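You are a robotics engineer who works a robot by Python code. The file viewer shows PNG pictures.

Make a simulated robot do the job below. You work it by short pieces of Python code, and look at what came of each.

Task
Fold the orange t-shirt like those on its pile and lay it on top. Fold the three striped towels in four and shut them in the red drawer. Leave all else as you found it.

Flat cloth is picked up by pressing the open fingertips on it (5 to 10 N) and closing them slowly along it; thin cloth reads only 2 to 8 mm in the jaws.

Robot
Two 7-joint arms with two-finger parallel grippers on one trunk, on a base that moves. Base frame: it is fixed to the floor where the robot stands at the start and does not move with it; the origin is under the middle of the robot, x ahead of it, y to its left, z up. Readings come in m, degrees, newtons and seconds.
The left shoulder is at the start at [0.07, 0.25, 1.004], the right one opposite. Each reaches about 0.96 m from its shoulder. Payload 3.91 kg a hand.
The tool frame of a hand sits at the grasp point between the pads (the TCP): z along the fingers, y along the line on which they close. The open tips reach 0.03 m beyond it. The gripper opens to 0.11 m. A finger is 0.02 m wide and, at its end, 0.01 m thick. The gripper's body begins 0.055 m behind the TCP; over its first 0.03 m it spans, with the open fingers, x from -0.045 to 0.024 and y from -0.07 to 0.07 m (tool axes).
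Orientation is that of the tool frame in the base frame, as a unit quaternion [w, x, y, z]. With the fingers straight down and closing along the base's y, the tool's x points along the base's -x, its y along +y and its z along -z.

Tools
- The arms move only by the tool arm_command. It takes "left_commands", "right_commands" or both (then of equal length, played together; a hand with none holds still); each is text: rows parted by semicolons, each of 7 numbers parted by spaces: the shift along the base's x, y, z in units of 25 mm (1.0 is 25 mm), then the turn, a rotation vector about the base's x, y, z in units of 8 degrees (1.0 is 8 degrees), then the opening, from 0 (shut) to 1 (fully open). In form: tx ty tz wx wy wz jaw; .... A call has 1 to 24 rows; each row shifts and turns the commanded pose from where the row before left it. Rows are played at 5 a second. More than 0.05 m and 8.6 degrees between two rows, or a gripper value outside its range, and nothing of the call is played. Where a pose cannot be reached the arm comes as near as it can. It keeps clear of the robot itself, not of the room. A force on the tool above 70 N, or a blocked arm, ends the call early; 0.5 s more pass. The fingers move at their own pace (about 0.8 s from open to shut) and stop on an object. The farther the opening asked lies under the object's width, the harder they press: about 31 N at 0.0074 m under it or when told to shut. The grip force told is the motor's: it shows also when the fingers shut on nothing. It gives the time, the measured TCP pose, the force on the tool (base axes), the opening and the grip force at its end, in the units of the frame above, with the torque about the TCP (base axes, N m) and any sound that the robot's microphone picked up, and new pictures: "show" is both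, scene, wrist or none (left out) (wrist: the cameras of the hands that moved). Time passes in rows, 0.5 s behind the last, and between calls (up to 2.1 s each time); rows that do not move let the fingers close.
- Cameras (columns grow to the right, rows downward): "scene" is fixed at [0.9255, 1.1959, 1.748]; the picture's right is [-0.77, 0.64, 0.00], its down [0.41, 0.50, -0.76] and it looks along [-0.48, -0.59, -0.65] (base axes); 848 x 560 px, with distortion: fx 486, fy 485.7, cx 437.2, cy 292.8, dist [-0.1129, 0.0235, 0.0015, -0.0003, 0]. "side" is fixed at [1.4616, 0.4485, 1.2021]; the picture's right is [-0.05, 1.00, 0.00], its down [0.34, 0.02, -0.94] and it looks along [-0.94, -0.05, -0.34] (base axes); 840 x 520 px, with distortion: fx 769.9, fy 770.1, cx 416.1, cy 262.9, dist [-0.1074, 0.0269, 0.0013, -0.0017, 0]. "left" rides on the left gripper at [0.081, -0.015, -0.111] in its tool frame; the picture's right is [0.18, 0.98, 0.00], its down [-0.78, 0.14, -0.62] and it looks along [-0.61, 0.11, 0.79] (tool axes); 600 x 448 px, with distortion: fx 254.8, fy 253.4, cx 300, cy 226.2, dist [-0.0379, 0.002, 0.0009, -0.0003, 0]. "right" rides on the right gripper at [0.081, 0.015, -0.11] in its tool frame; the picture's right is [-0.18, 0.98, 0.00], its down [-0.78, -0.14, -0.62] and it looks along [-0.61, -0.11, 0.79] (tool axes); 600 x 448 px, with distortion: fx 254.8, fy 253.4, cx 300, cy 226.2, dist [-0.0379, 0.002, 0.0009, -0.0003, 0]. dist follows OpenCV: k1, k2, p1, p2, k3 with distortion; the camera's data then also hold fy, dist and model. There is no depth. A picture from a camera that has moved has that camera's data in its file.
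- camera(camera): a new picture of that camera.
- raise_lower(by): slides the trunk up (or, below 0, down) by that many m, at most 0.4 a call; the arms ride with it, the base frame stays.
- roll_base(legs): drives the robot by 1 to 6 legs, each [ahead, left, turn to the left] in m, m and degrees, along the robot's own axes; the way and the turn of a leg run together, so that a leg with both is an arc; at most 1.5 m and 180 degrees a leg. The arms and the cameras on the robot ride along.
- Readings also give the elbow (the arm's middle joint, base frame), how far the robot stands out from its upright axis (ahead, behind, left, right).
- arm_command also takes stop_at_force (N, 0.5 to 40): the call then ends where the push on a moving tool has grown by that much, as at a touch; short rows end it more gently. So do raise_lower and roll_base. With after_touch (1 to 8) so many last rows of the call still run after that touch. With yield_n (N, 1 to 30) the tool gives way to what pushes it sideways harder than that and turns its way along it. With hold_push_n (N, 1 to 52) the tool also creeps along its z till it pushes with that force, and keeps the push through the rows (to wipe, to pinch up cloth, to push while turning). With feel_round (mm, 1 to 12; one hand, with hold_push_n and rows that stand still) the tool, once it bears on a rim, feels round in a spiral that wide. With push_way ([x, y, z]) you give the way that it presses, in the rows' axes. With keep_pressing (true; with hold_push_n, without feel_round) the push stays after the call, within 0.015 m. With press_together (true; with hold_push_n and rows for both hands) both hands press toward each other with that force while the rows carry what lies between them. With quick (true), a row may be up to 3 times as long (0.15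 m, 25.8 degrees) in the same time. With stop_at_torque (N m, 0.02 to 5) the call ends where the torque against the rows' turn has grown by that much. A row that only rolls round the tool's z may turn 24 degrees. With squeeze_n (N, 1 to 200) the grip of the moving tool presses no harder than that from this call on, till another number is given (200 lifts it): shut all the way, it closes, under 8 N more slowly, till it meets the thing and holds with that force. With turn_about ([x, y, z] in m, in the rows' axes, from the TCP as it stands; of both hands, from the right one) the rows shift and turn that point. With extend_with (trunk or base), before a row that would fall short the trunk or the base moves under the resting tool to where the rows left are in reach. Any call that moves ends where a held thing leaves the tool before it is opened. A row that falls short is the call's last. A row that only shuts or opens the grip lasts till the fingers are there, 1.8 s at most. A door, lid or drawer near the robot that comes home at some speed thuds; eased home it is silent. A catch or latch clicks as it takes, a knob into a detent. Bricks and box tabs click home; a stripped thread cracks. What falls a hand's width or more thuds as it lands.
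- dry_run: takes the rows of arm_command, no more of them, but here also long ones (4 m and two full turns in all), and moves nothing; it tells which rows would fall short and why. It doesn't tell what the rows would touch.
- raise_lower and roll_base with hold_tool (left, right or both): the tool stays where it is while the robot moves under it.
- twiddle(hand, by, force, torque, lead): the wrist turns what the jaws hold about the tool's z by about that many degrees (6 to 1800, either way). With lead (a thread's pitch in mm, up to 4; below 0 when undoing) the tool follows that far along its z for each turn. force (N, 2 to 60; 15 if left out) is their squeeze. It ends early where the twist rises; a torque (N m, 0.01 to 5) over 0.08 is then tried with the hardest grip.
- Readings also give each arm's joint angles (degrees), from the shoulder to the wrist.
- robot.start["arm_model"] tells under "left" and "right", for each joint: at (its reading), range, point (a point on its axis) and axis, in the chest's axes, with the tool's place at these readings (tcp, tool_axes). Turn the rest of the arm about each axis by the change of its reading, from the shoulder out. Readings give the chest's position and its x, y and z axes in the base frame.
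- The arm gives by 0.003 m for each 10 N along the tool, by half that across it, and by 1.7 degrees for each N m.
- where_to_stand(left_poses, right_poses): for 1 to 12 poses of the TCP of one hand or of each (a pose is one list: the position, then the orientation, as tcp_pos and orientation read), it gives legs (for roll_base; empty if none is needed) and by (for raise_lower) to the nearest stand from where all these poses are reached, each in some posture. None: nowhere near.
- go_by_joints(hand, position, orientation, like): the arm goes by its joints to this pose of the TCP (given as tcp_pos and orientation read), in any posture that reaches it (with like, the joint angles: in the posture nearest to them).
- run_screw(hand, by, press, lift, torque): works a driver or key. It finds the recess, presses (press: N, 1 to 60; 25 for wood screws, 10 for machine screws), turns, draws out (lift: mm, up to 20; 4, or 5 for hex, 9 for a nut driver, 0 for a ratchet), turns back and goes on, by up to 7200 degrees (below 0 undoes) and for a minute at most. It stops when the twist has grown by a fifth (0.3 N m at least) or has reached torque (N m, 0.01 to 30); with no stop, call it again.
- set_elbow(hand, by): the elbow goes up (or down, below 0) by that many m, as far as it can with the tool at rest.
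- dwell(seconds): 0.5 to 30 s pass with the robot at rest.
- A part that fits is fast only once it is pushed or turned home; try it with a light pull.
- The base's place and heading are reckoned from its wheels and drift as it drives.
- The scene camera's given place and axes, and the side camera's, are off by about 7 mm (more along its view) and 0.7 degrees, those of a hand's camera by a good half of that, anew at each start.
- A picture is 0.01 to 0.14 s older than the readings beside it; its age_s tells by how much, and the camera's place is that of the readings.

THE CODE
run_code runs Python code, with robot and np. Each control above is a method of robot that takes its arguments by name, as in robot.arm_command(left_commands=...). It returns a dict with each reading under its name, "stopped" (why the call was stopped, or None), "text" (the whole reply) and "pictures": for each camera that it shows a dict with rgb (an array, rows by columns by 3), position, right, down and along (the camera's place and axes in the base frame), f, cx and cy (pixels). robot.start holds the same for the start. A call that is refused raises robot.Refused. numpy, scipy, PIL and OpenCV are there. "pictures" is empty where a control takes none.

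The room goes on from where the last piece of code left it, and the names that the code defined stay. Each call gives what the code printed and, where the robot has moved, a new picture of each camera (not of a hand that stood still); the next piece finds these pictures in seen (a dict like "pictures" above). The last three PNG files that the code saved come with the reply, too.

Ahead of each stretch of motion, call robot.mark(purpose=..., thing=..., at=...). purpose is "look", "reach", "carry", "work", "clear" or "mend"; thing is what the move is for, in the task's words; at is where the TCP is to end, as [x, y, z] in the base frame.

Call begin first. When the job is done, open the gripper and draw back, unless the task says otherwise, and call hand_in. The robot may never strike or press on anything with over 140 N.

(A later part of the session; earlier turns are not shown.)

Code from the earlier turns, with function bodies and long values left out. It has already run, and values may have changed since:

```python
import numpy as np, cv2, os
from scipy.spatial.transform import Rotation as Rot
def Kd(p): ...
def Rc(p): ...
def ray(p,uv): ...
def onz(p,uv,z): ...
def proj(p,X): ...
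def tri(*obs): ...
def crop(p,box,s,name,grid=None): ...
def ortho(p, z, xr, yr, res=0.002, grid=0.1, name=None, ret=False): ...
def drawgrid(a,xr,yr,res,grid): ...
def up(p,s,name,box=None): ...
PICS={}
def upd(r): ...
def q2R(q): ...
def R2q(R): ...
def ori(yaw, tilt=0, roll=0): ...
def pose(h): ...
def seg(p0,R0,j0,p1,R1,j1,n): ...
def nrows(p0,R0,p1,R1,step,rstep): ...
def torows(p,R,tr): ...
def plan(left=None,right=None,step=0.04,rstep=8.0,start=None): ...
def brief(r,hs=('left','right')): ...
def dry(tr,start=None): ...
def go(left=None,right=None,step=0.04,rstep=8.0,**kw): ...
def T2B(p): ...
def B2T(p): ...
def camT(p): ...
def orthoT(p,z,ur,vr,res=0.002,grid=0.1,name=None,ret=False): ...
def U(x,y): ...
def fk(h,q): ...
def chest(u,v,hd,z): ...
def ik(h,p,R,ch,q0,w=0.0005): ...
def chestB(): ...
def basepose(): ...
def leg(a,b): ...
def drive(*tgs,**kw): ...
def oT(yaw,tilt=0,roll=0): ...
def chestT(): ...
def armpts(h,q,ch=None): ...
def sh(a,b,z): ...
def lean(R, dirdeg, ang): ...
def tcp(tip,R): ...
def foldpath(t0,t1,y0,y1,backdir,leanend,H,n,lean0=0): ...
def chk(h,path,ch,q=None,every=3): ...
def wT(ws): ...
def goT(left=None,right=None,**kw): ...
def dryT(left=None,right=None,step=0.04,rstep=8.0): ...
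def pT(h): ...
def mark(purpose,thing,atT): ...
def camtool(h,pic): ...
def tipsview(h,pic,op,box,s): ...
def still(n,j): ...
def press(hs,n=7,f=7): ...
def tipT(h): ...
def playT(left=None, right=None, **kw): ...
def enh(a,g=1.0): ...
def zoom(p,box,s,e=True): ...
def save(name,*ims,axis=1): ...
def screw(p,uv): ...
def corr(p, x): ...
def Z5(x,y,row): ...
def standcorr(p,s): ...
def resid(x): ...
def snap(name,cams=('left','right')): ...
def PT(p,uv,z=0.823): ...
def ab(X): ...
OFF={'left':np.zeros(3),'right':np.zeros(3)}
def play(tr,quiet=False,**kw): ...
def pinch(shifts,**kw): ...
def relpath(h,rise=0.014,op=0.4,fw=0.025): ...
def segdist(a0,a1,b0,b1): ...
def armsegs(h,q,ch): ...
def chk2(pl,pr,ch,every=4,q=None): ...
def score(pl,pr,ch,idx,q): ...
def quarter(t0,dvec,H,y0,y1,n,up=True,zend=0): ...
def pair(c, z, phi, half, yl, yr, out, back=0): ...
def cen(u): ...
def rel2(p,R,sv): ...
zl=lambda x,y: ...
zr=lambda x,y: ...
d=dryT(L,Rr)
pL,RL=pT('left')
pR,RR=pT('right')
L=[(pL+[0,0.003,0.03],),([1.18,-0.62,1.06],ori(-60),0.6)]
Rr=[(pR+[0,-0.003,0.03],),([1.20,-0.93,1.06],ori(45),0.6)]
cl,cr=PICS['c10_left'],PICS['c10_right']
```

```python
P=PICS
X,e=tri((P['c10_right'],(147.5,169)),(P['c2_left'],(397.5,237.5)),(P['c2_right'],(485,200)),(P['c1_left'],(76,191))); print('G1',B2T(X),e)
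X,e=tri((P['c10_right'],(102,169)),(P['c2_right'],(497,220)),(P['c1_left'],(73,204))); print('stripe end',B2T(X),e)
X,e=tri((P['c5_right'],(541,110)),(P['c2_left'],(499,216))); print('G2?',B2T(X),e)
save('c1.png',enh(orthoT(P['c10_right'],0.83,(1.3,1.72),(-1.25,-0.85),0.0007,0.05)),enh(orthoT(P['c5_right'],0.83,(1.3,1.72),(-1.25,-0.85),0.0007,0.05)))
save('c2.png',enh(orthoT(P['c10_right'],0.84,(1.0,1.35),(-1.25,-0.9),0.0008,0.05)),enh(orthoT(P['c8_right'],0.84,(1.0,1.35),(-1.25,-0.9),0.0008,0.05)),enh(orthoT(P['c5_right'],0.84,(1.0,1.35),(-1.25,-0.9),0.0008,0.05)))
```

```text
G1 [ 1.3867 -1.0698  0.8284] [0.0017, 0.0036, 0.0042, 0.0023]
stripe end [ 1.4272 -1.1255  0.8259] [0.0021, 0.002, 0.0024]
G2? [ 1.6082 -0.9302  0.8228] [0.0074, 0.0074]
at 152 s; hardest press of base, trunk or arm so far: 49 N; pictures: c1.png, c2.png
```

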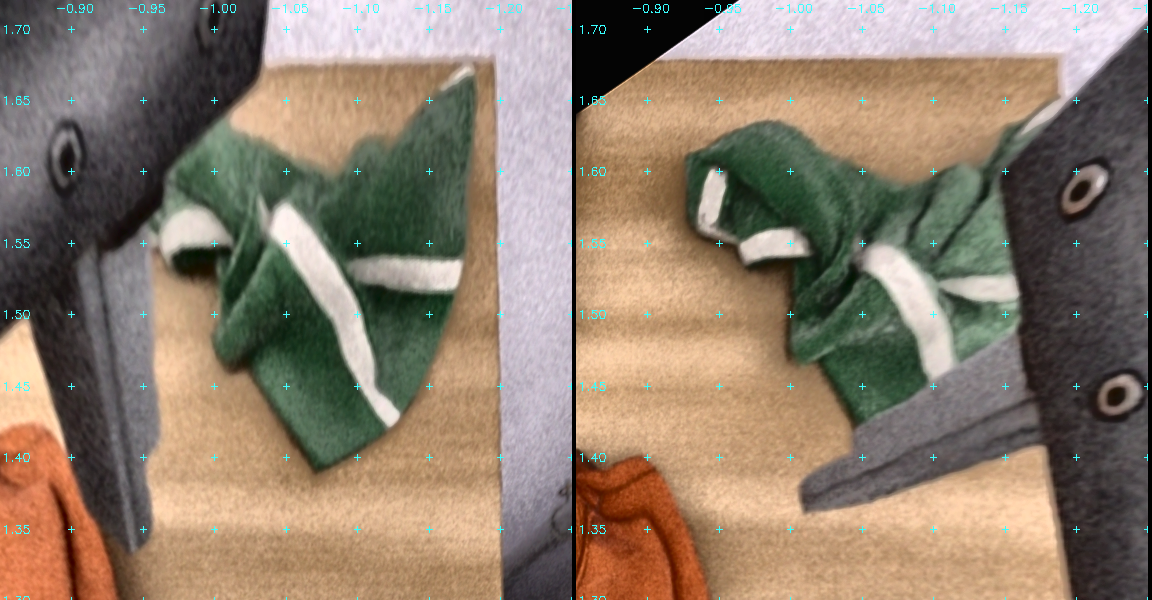

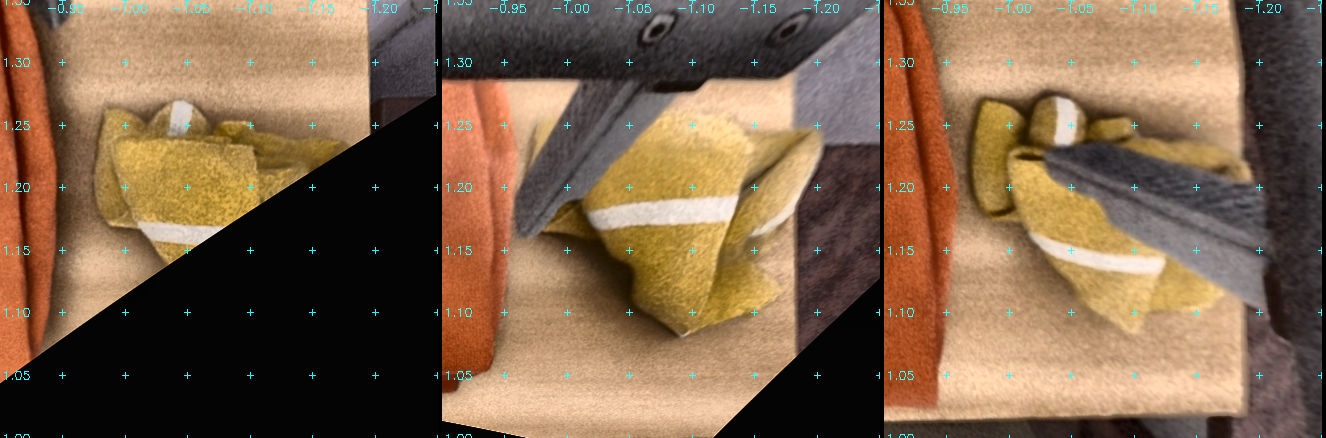

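```python
def uv(a): return np.array([np.cos(np.radians(a)),np.sin(np.radians(a))])
G1=np.array([1.387,-1.070]); gd=uv(-11.5)
gr=np.r_[G1+0.026*gd,0.92]
mark('reach','green striped towel',gr)
b=basepose(); r=drive((0.815,-0.34,2))
print(pT('left')[0],pT('right')[0])
L=[([1.22,-0.25,1.08],ori(-80,20),0.6),([1.2,-0.12,1.06],ori(-85,45),0.6)]; Rr=[([1.40,-1.02,1.0],ori(75),0.04/0.11),(gr,ori(78.5))]
chk2([(w[0],w[1]) for w in L],[(w[0],w[1]) for w in Rr],chestT(),1)
d=dryT(L,Rr)
if 'every row' in d['text'] and not r['stopped']:
    r=goT(L,Rr)
    snap('g1',('left','right'))
    orthoT(PICS['g1_right'],0.827,(1.33,1.55),(-1.17,-0.95),0.0003,0.02,'c1.png')
```

```text
legs [[-0.0162, 0.0064, 24.9]] stopped None now [ 0.812 -0.34   2.2  ]
[ 1.2474 -0.4343  1.0583] [ 1.3985 -0.709   1.0583]
0 L 0.0 0 [ 81.  43. -84. 133.  83. -74.   7.] [1.17 0.18 1.23] R 0.0 0 [ 85.  74. -97.  65.  94. -78. -81.] [ 1.04 -0.96  1.26] gap 0.365 ('body', 'upper')
1 L 0.0 0 [ 68.  77. -82. 134. 106. -46. -44.] [0.96 0.3  1.24] R 0.0 0 [ 75.  65. -96.  43. 100. -71. -99.] [ 1.09 -0.93  1.22] gap 0.39 ('upper', 'upper')
every row is in reach
t 157.0 chest z 1.2784 []
  left T=[ 1.1988 -0.1201  1.0607] err=[-0.0012 -0.0004  0.0007] 0.2deg F=[0.8, -0.1, 0.4] open=0.0651 elbowT=[0.96 0.3  1.24] q=[ 65.  78. -79. 135. 106. -47. -43.]
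  right T=[ 1.4123 -1.0753  0.9207] err=[-0.0002 -0.0002  0.0007] 0.1deg F=[-0.3, 0.2, -0.4] open=0.0399 elbowT=[ 1.09 -0.93  1.23] q=[ 75.  65. -97.  43. 101. -71. -99.]
at 157 s; hardest press of base, trunk or arm so far: 49 N; pictures: scene, right, left, side, c1.png
```

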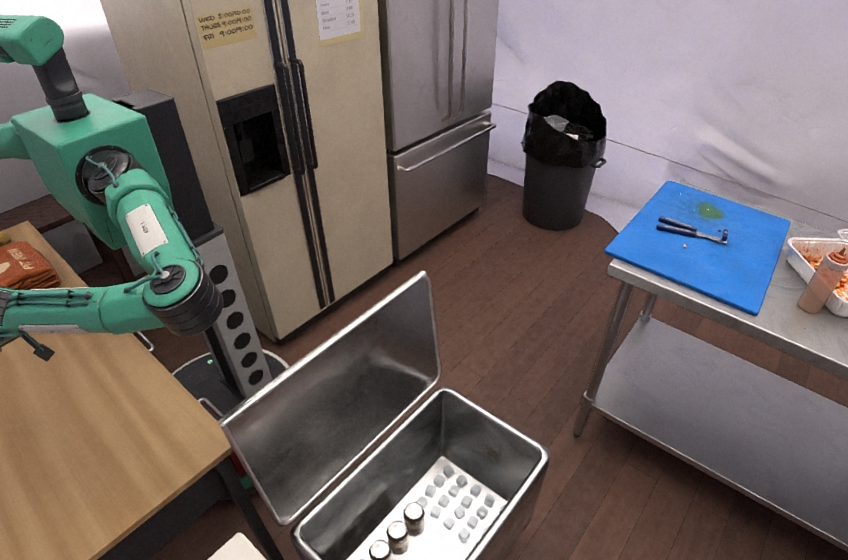

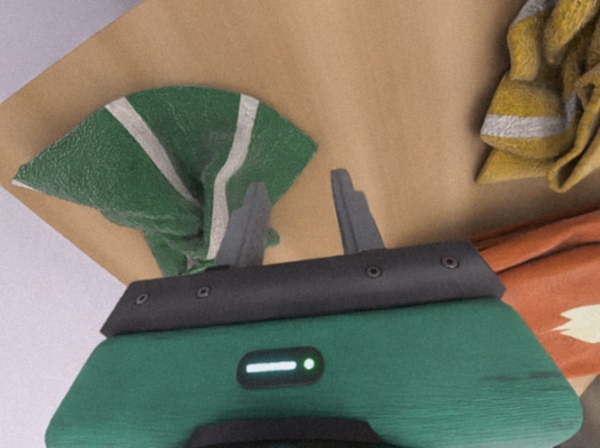

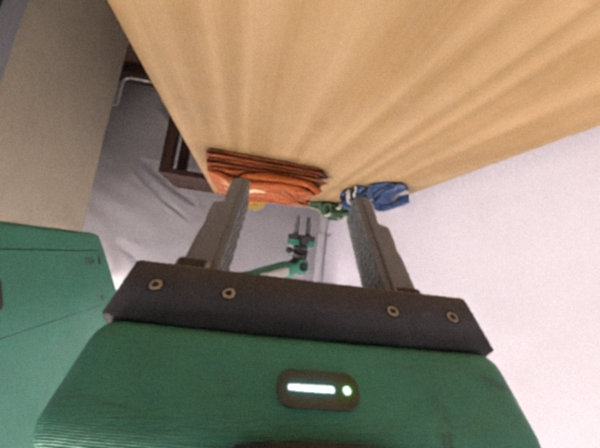

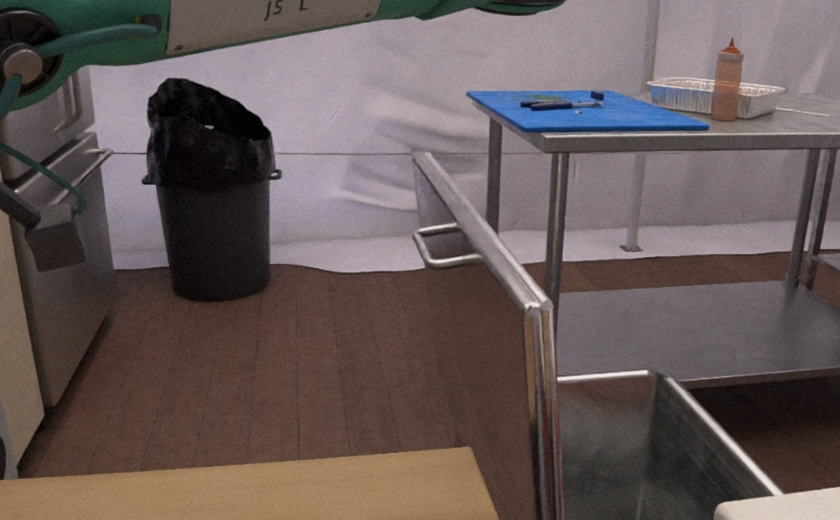

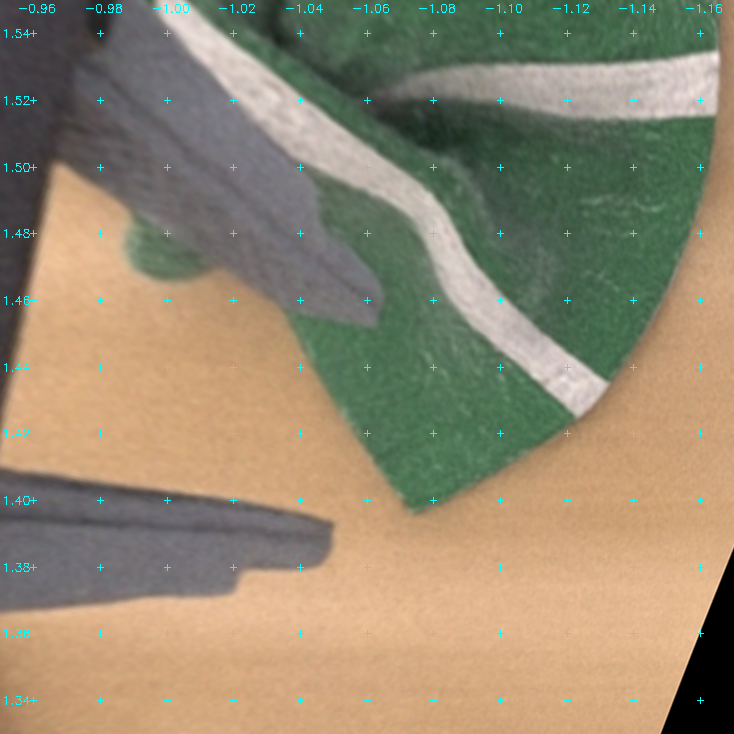

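```python
G1=np.array([1.396,-1.074]); gd=uv(-14)
gr=np.r_[G1+0.025*gd,0.860]
mark('reach','green striped towel',gr)
goT(right=[(gr,ori(76))],step=0.02)
r=pinch({'right':0.018*gd},n=7,pre=5,f=7)
snap('g2',('right',))
save('c1.png',zoom(PICS['g2_right'],(170,50,430,290),3))
```

```text
t 158.3 chest z 1.2784 []
  right T=[ 1.4199 -1.0801  0.86  ] err=[-0.0003 -0.0001  0.    ] 0.2deg F=[-0.1, 0.4, -0.3] open=0.0399 elbowT=[ 1.12 -0.9   1.19] q=[  67.   57.  -94.   30.  105.  -68. -104.]
t=160.8 stopped=None
  right: p=[1.6168, -0.7877, 0.8536] F=[-1.9, -0.2, 6.9] open=0.0061 grip=8.4 elbow=[1.3089, -0.613, 1.1609] q=[65.9, 46.9, -91.5, 9.4, 106.8, -70.6, -113.9]
  T right [ 1.4349 -1.0842  0.8536]
at 161 s; hardest press of base, trunk or arm so far: 49 N; pictures: scene, right, side, c1.png
```

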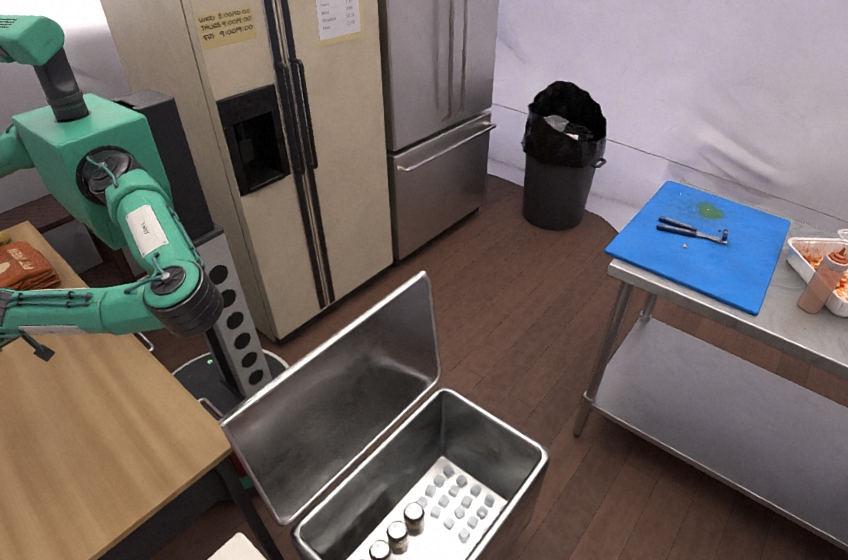

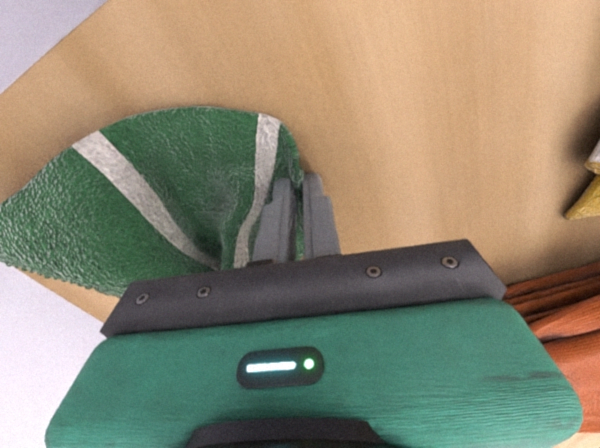

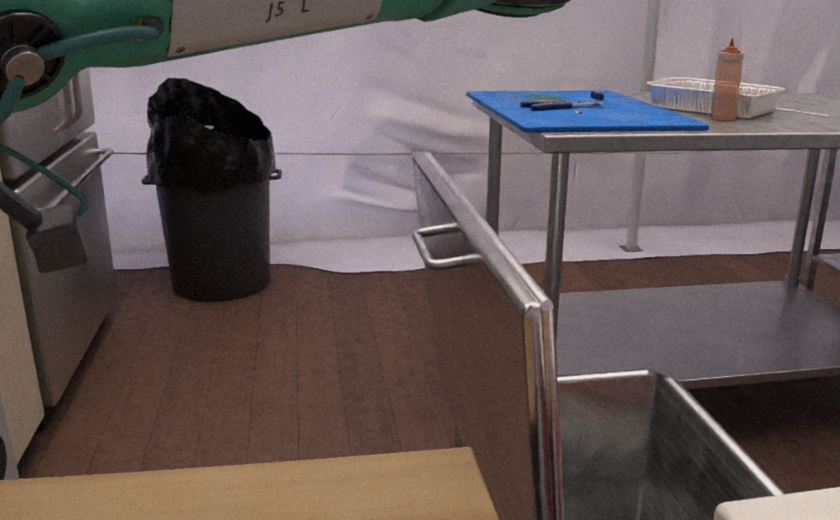

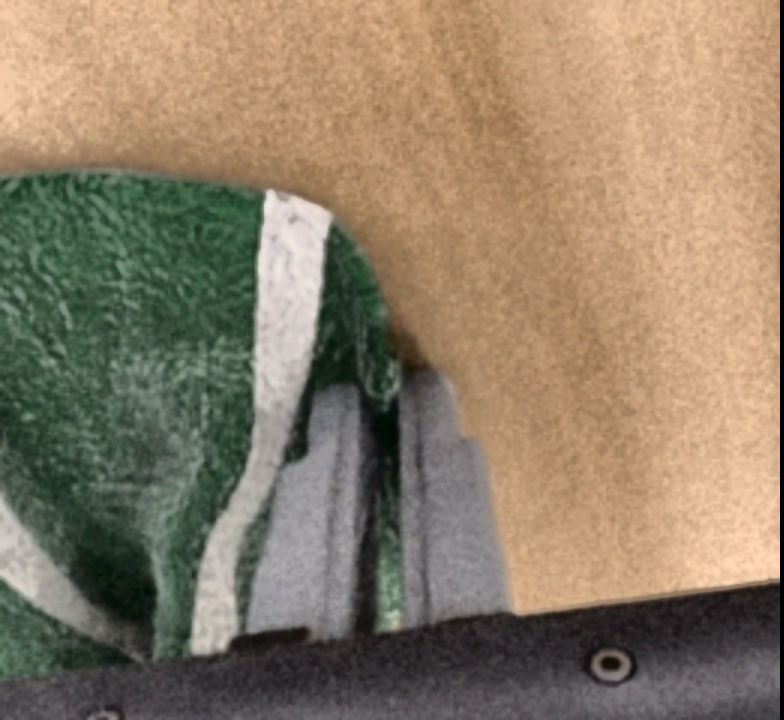

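```python
p,R=pT('right')
mark('carry','green striped towel',[1.25,-0.47,1.40])
r=upd(robot.raise_lower(by=0.12))
p,R=pT('right'); print(p,r['right_opening'])
Rr=[([1.43,-1.06,1.10],ori(80)),([1.42,-1.03,1.28],ori(85)),([1.39,-0.95,1.39],ori(90)),([1.33,-0.78,1.42],ori(90)),([1.26,-0.50,1.41],ori(90))]
chk('right',[(np.array(w[0]),w[1]) for w in Rr],chestT(),every=1)
d=dryT(None,Rr)
if 'every row' in d['text']:
    r=goT(None,Rr,step=0.03)
    snap('g3',('left','right','scene'))
    up(PICS['g3_left'],2,'c1.png')
```

```text
[ 1.4365 -1.0835  0.9694] 0.0061
  right 0 [ 1.43 -1.06  1.1 ] err 0.0 0.0 [ 72.  65. -78.  47.  87. -82. -97.] [ 1.09 -0.94  1.34]
  right 1 [ 1.42 -1.03  1.28] err 0.0 0.0 [  82.   69.  -65.   59.   78. -104.  -95.] [ 1.07 -0.95  1.39]
  right 2 [ 1.39 -0.95  1.39] err 0.0 0.0 [ 104.   72.  -81.   74.   88. -113.  -86.] [ 1.05 -0.96  1.44]
  right 3 [ 1.33 -0.78  1.42] err 0.0 0.0 [ 116.   72.  -89.  101.  103. -113.  -56.] [ 1.04 -0.96  1.46]
  right 4 [ 1.26 -0.5   1.41] err 0.0 0.0 [ 112.   46.  -82.  119.  115. -103.  -11.] [ 1.18 -0.85  1.51]
every row is in reach
t 171.4 chest z 1.3986 []
  right T=[ 1.2588 -0.4985  1.4138] err=[-0.0015  0.0013  0.0038] 0.5deg F=[-0.3, 0.2, -0.4] open=0.0044 elbowT=[ 1.17 -0.85  1.52] q=[ 113.   46.  -82.  119.  116. -103.  -11.]
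at 172 s; hardest press of base, trunk or arm so far: 49 N; pictures: scene, right, left, side, c1.png
```

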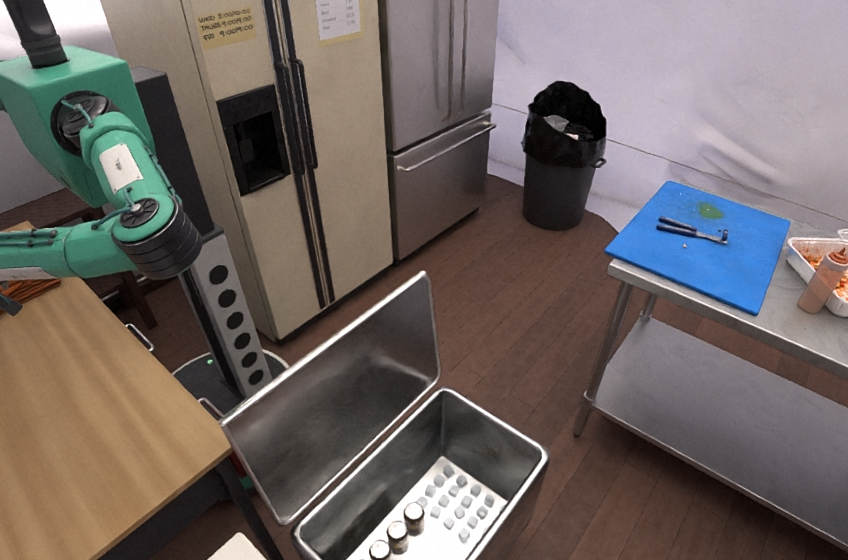

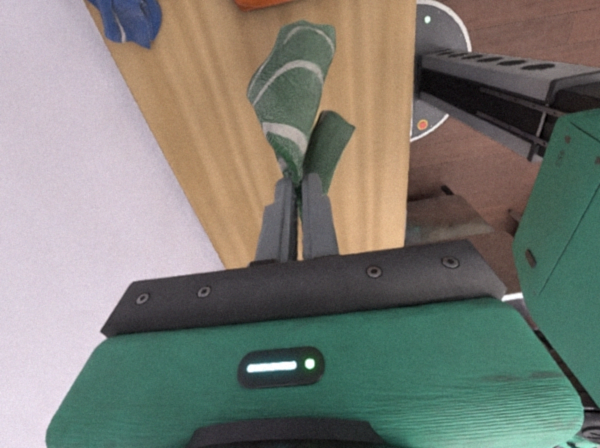

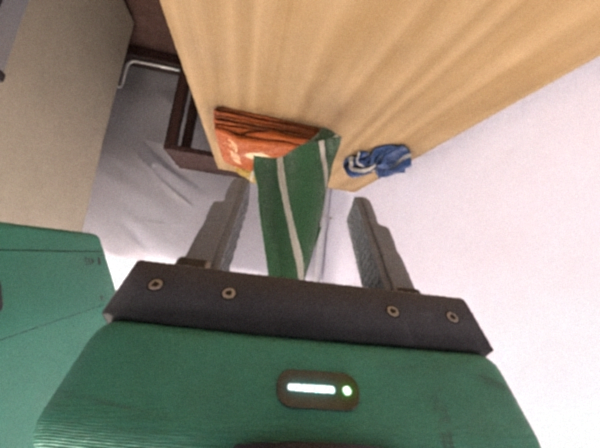

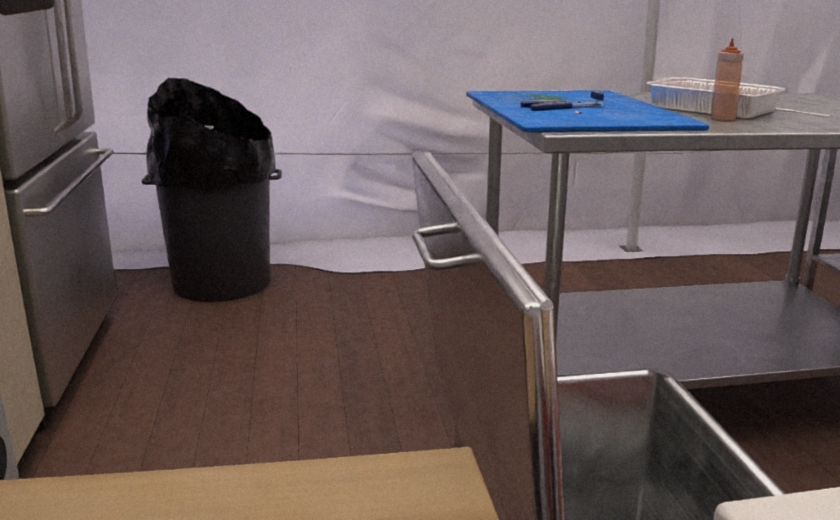

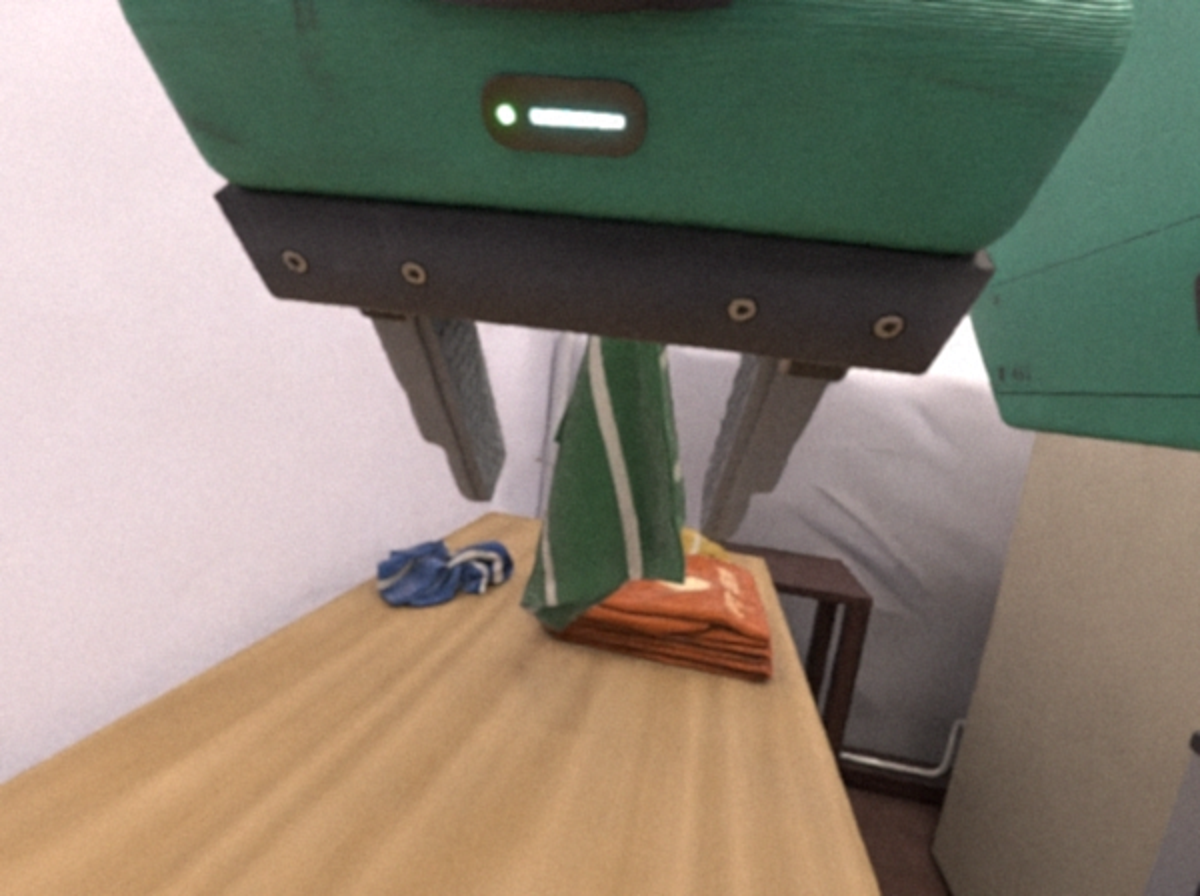

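```python
cl,cr=PICS['g3_left'],PICS['g3_right']
crop(cl,(230,115,360,285),6,'c1.png',10); crop(cr,(230,10,370,215),5,'c2.png',10)
X,e=tri((cl,(255.5,157)),(cr,(355.5,127))); print('B',B2T(X),e, 'tips',tipT('right'))
```

```text
B [ 1.1644 -0.4202  1.0295] [0.0005, 0.0005] tips [ 1.2586 -0.4987  1.3838]
at 172 s; hardest press of base, trunk or arm so far: 49 N; pictures: c1.png, c2.png
```

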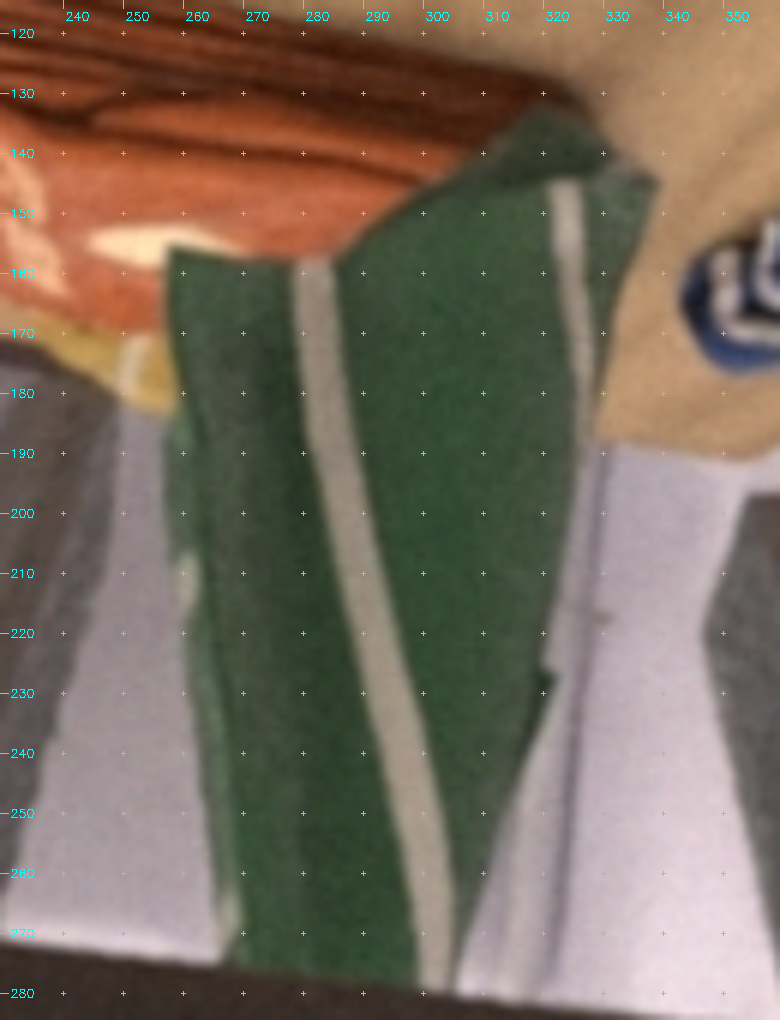

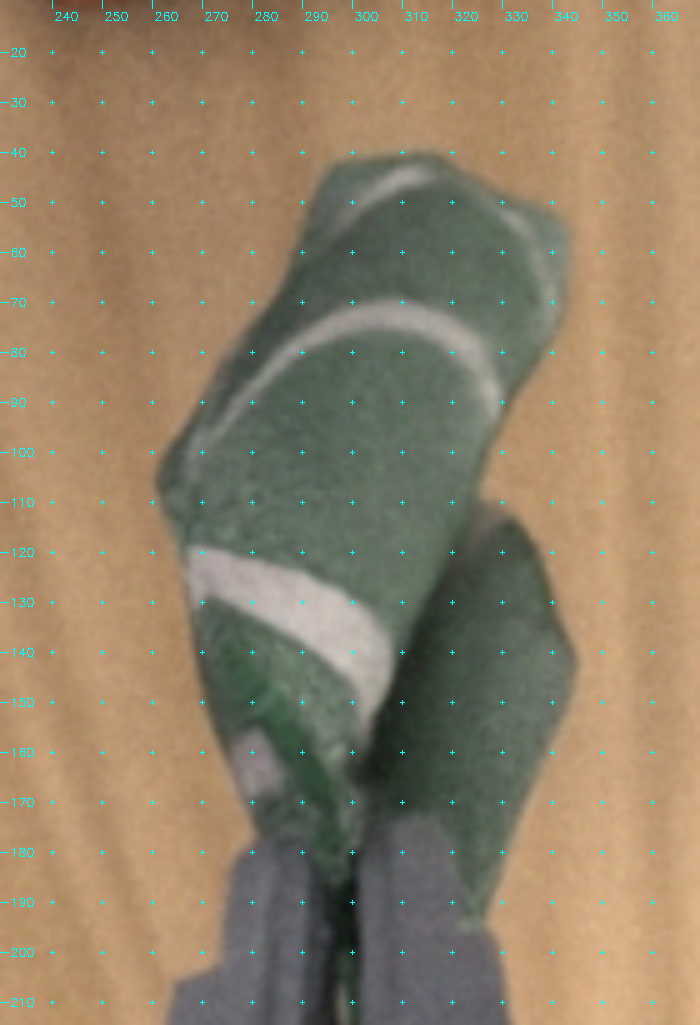

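```python
snap('g3',('left','right','scene')); snap('g3b',('left','right'))
cl,cr=PICS['g3_left'],PICS['g3_right']
crop(cl,(230,115,360,285),6,'c1.png',10); crop(cr,(230,10,370,215),5,'c2.png',10)
save('c3.png',zoom(PICS['g3b_left'],(230,115,360,285),3),zoom(PICS['g3b_right'],(230,10,370,215),3))
r=robot.camera(camera='left'); print(r.keys(), r.get('clock'), r['text'])
```

```text
dict_keys(['stopped', 'text', 'taken', 'pictures']) None taken
at 177 s; hardest press of base, trunk or arm so far: 49 N; pictures: c1.png, c2.png, c3.png
```

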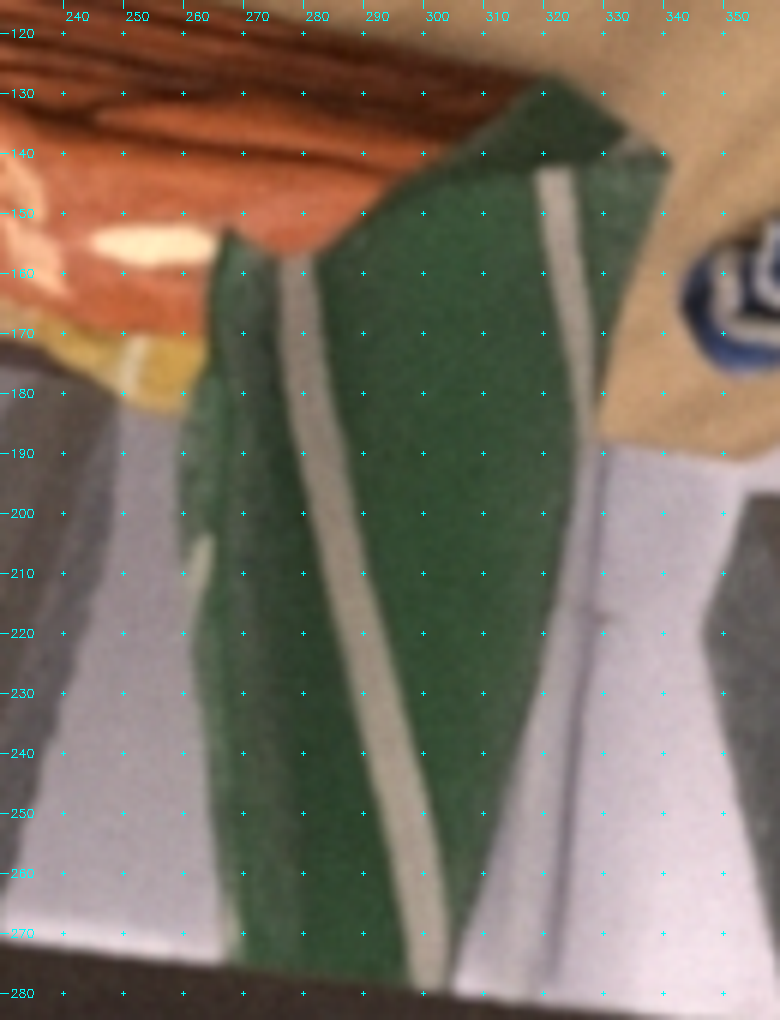

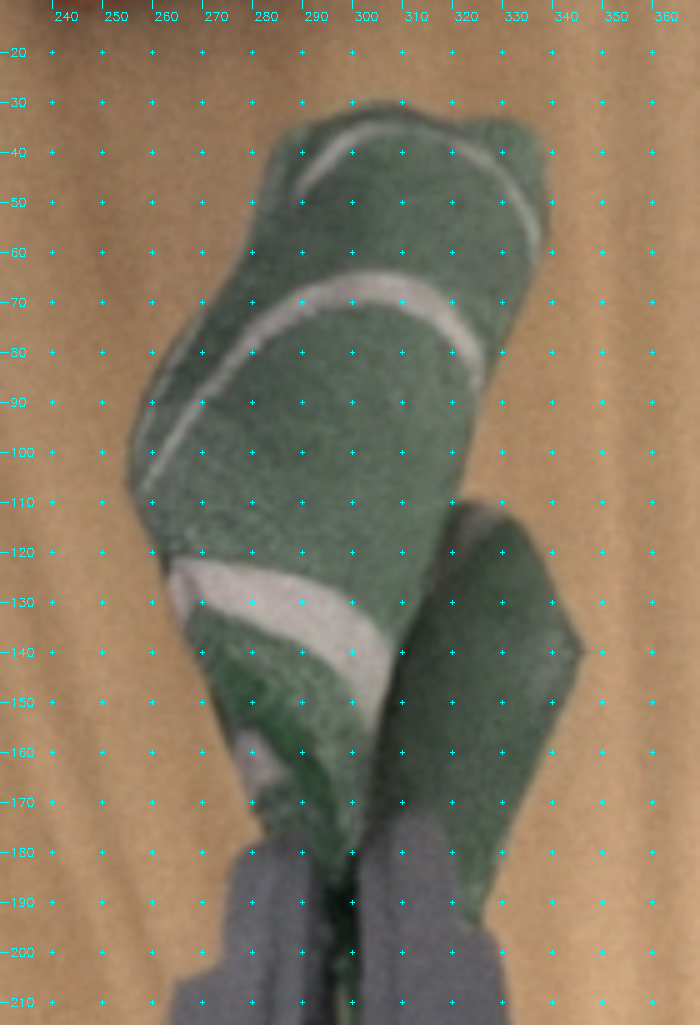

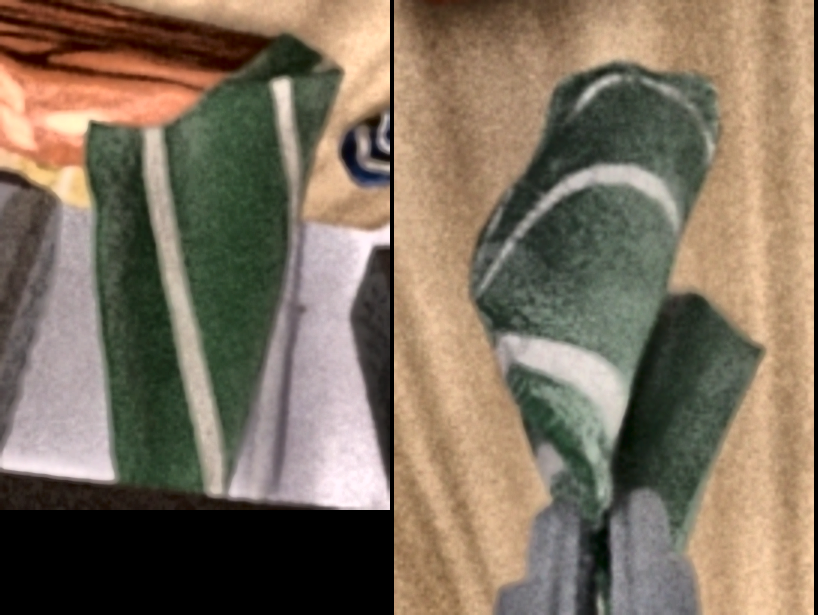

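```python
ser=[]
for i in range(8):
    snap(f's{i}',('left','right')); ser.append((PICS[f's{i}_left'],PICS[f's{i}_right']))
a=np.hstack([zoom(s[0],(235,115,355,235),1.3,False) for s in ser]); b=np.hstack([zoom(s[1],(245,15,365,195),1.3,False) for s in ser])
save('c1.png',a,b,axis=0)
```

```text
at 179 s; hardest press of base, trunk or arm so far: 49 N; pictures: c1.png
```

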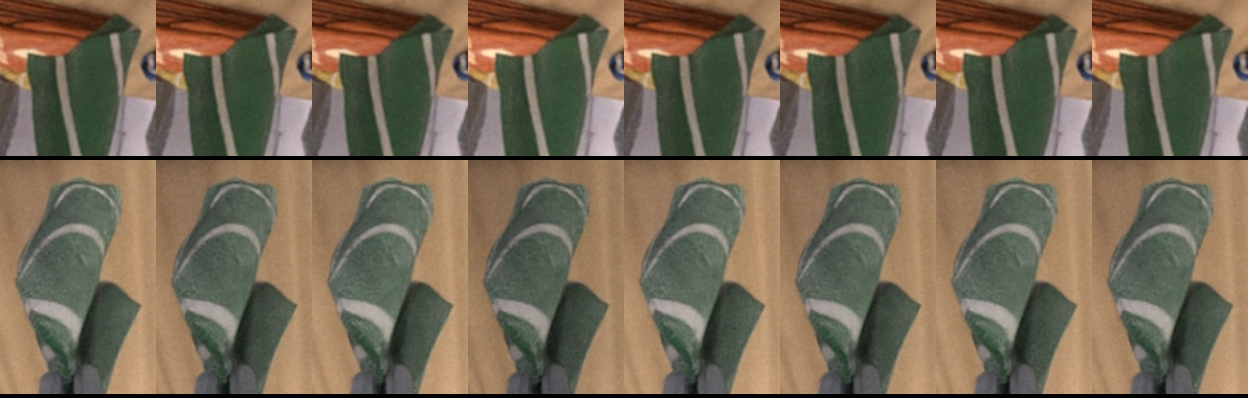

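```python
cl,cr=ser[-1]
crop(cl,(235,120,355,240),6,'c1.png',10); crop(cr,(290,85,370,205),6,'c2.png',10)
```

```text
at 179 s; hardest press of base, trunk or arm so far: 49 N; pictures: c1.png, c2.png
```

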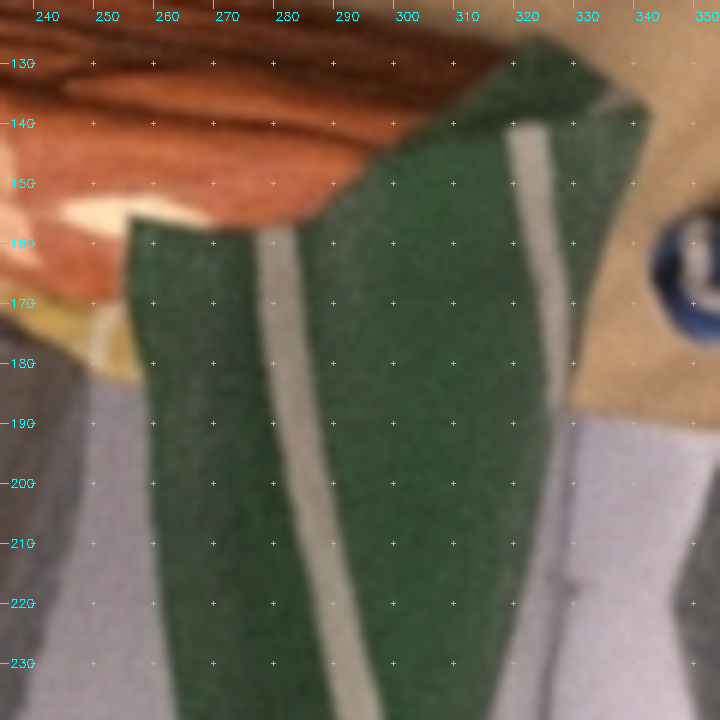

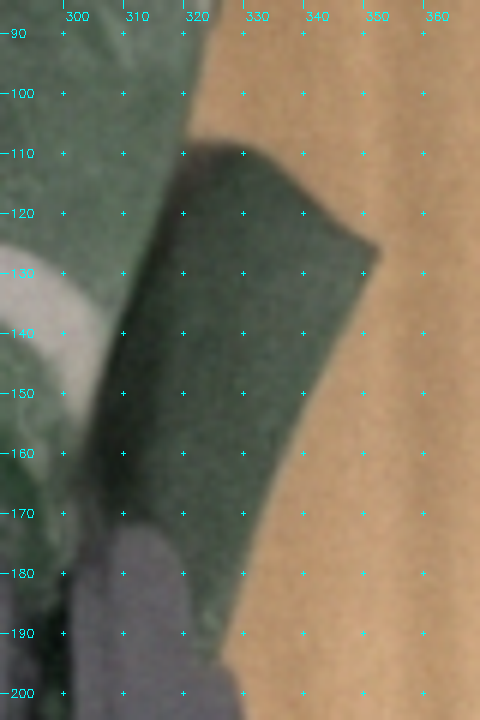

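```python
def TT(*obs):
    X,e=tri(*obs); return B2T(X),e
B,e=TT((cl,(256,155.5)),(cr,(353,126))); print('B',B,e)
S1,e=TT((cl,(280,157)),(cr,(322,109))); print('stripe',S1,e,np.linalg.norm(S1-B))
def curve_match(ca,pa,cb,curve):
    curve=np.array(curve,float); pts=np.vstack([np.linspace(curve[i],curve[i+1],30) for i in range(len(curve)-1)])
    best=min(((TT((ca,pa),(cb,q))[1][0],tuple(q)) for q in pts)); return TT((ca,pa),(cb,best[1])),best[1]
edgeR=[(353,126),(340,150),(332,172),(326,193)]
for pa in[(255.5,168),(258,185),(259,200),(261,220)]: print(pa,curve_match(cl,pa,cr,edgeR))
for pa in[(262,156),(270,157.5)]: print(pa,curve_match(cl,pa,cr,[(353,126),(345,121),(332,110),(322,109)]))
print('A',tipT('right'),np.linalg.norm(B-tipT('right')))
print('C',TT((cl,(324,125)),(cr,(335,33))))
```

```text
B [ 1.1666 -0.4218  1.0257] [0.0014, 0.0014]
stripe [ 1.2157 -0.4581  1.0051] [0.0057, 0.0057] 0.06446558084256765
(255.5, 168) ((array([ 1.1694, -0.4281,  1.0462]), [0.0017, 0.0017]), (np.float64(353.0), np.float64(126.0)))
(258, 185) ((array([ 1.1764, -0.4356,  1.0743]), [0.0002, 0.0002]), (np.float64(352.55172413793105), np.float64(126.82758620689656)))
(259, 200) ((array([ 1.1825, -0.4401,  1.1001]), [0.0001, 0.0001]), (np.float64(351.2068965517241), np.float64(129.31034482758622)))
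(261, 220) ((array([ 1.1913, -0.4456,  1.1348]), [0.0, 0.0]), (np.float64(348.9655172413793), np.float64(133.44827586206895)))
(262, 156) ((array([ 1.1756, -0.4274,  1.0225]), [0.0001, 0.0001]), (np.float64(348.58620689655174), np.float64(123.24137931034483)))
(270, 157.5) ((array([ 1.1906, -0.4413,  1.017 ]), [0.0001, 0.0001]), (np.float64(339.62068965517244), np.float64(116.44827586206897)))
A [ 1.2586 -0.4987  1.3838] 0.3776369623170079
C (array([ 1.2394, -0.5507,  0.8846]), [0.071, 0.071])
at 179 s; hardest press of base, trunk or arm so far: 49 N; pictures: none, as the robot has not moved
```

```python
e1=np.array([0.216,-0.208,0.954]); e2=np.array([0.747,-0.607,-0.27])
for yaw,tilt in[(-42,80),(-42,65),(-50,75)]:
    R=ori(yaw,tilt); z=R.apply([0,0,1]); g=B+0.018*e1
    p0,R0_=pT('left')
    path=[(p0+(g-0.07*z-p0)*s,Rot.from_rotvec((R*R0_.inv()).as_rotvec()*s)*R0_) for s in(0.25,0.5,0.75,1)]+[(g,R)]
    print(yaw,tilt); ql=chk('left',path,chestT(),every=1)
    print([ (s[3],s[1].round(2)) for s in armsegs('left',ql,chestT())])
    dryT([(g-0.07*z,R),(g,R)])
```

```text
-42 80
  left 0 [ 1.179 -0.184  1.149] err 0.0 0.0 [ 52.  72. -79. 141.  71. -30. -14.] [0.97 0.29 1.31]
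  left 1 [ 1.159 -0.249  1.117] err 0.005 1.0 [ 49.  61. -93. 142.   6. -27.  44.] [1.02 0.26 1.26]
  left 2 [ 1.139 -0.314  1.086] err 0.0 0.0 [ 32.  47. -91. 139. -29. -42.  63.] [1.02 0.2  1.15]
  left 3 [ 1.119 -0.379  1.055] err 0.0 0.0 [ 18.  32. -91. 129. -54. -51.  74.] [0.98 0.12 1.07]
  left 4 [ 1.17  -0.425  1.043] err 0.0 0.0 [ 22.  25. -87. 120. -48. -48.  72.] [1.01 0.07 1.05]
[('upper', array([1.01, 0.07, 1.05])), ('fore', array([ 1.03, -0.3 ,  1.08])), ('wrist', array([ 1.09, -0.35,  1.06])), ('body', array([ 1.15, -0.33,  1.07])), ('cam', array([ 1.07, -0.34,  0.98])), ('fingers', array([ 1.19, -0.44,  1.04]))]
every row is in reach
-42 65
  left 0 [ 1.18  -0.185  1.153] err 0.0 0.0 [ 54.  71. -78. 141.  71. -35. -10.] [0.99 0.29 1.31]
  left 1 [ 1.161 -0.251  1.126] err 0.013 2.6 [  91.   50. -133.  142.  -10.  -30.   81.] [1.13 0.22 1.39]
  left 2 [ 1.142 -0.317  1.099] err 0.006 0.7 [  91.   17. -145.  142.  -24.  -70.  114.] [1.26 0.04 1.39]
  left 3 [ 1.123 -0.383  1.072] err 0.0 0.0 [  72.   10. -133.  136.  -21.  -88.  106.] [ 1.25 -0.02  1.26]
  left 4 [ 1.17  -0.425  1.043] err 0.0 0.0 [  72.    7. -130.  125.  -18.  -80.  108.] [ 1.25 -0.04  1.27]
[('upper', array([ 1.25, -0.04,  1.27])), ('fore', array([ 1.04, -0.31,  1.12])), ('wrist', array([ 1.1 , -0.36,  1.09])), ('body', array([ 1.16, -0.34,  1.09])), ('cam', array([ 1.06, -0.33,  1.01])), ('fingers', array([ 1.19, -0.44,  1.03]))]
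left hand would fall short: row 4, 5, 6, 7 (row 4: joint 4 at its end (1 is at the shoulder); short by 0.035 m and 6.0 degrees; another posture of the arm reaches the last pose; with extend_with the robot looks for a place from which the rows are in reach)
-50 75
  left 0 [ 1.181 -0.183  1.15 ] err 0.0 0.0 [ 55.  72. -81. 140.  77. -31. -18.] [0.98 0.29 1.32]
  left 1 [ 1.163 -0.246  1.12 ] err 0.001 0.3 [ 35.  61. -73. 142.  34. -31.  15.] [0.99 0.26 1.23]
  left 2 [ 1.145 -0.31   1.091] err 0.0 0.0 [ 18.  47. -70. 140.   1. -36.  32.] [0.96 0.2  1.13]
  left 3 [ 1.127 -0.374  1.061] err 0.0 0.0 [  8.  34. -74. 132. -30. -37.  48.] [0.92 0.12 1.06]
  left 4 [ 1.17  -0.425  1.043] err 0.0 0.0 [  9.  24. -70. 122. -23. -35.  40.] [0.94 0.06 1.03]
[('upper', array([0.94, 0.06, 1.03])), ('fore', array([ 1.05, -0.28,  1.09])), ('wrist', array([ 1.1 , -0.34,  1.07])), ('body', array([ 1.16, -0.33,  1.07])), ('cam', array([ 1.08, -0.32,  0.99])), ('fingers', array([ 1.19, -0.44,  1.04]))]
every row is in reach
at 179 s; hardest press of base, trunk or arm so far: 49 N; pictures: scene, side
```

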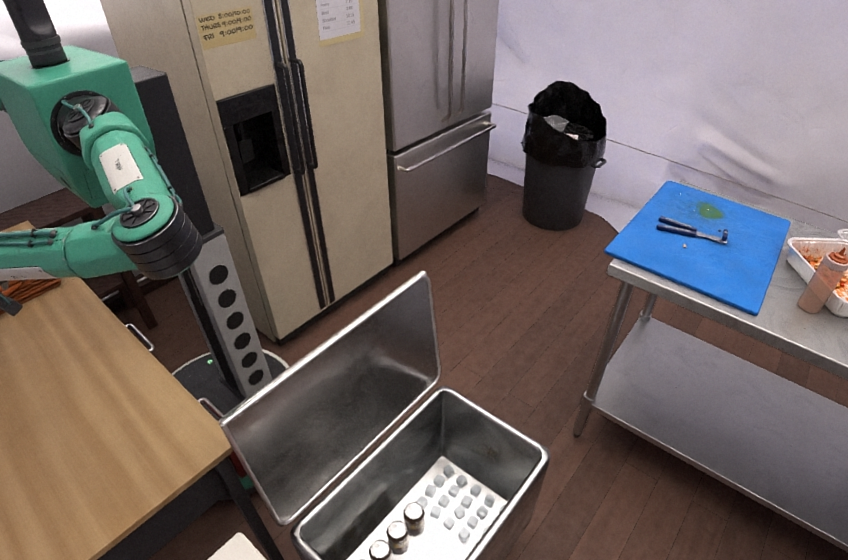

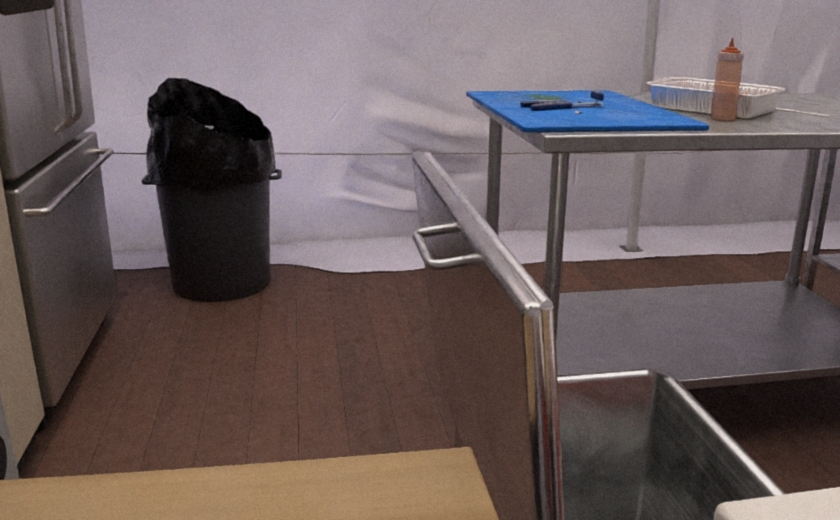

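```python
R=ori(-47,80); z=R.apply([0,0,1]); g=B+0.018*e1
mark('reach','green striped towel',g)
L=[([1.17,-0.25,1.09],ori(-65,66),0.55),(g-0.075*z,R,0.5)]
d=dryT(L)
if 'every row' in d['text']:
    goT(L,step=0.03)
    snap('g4',('left','right'))
    cl2,cr2=PICS['g4_left'],PICS['g4_right']
    a=zoom(cl2,(180,80,420,290),3.5,False).copy()
    for X in(B,g):
        u_=(proj(cl2,T2B(X))+.5-[180,80])*3.5; cv2.circle(a,(int(u_[0]),int(u_[1])),5,(255,0,0),1)
    save('c1.png',a); print(proj(cl2,T2B(B)),proj(cr2,T2B(B)))
```

```text
every row is in reach
t 181.4 chest z 1.3985 []
  left T=[ 1.1208 -0.3733  1.0567] err=[ 0.001  -0.0016  0.0008] 0.3deg F=[-0.6, 1.9, 0.0] open=0.0561 elbowT=[0.78 0.06 1.04] q=[-16.  25. -53. 130. -20. -23.  21.]
[305.0439 149.3964] [353.4986 126.5478]
at 182 s; hardest press of base, trunk or arm so far: 49 N; pictures: scene, left, side, c1.png
```

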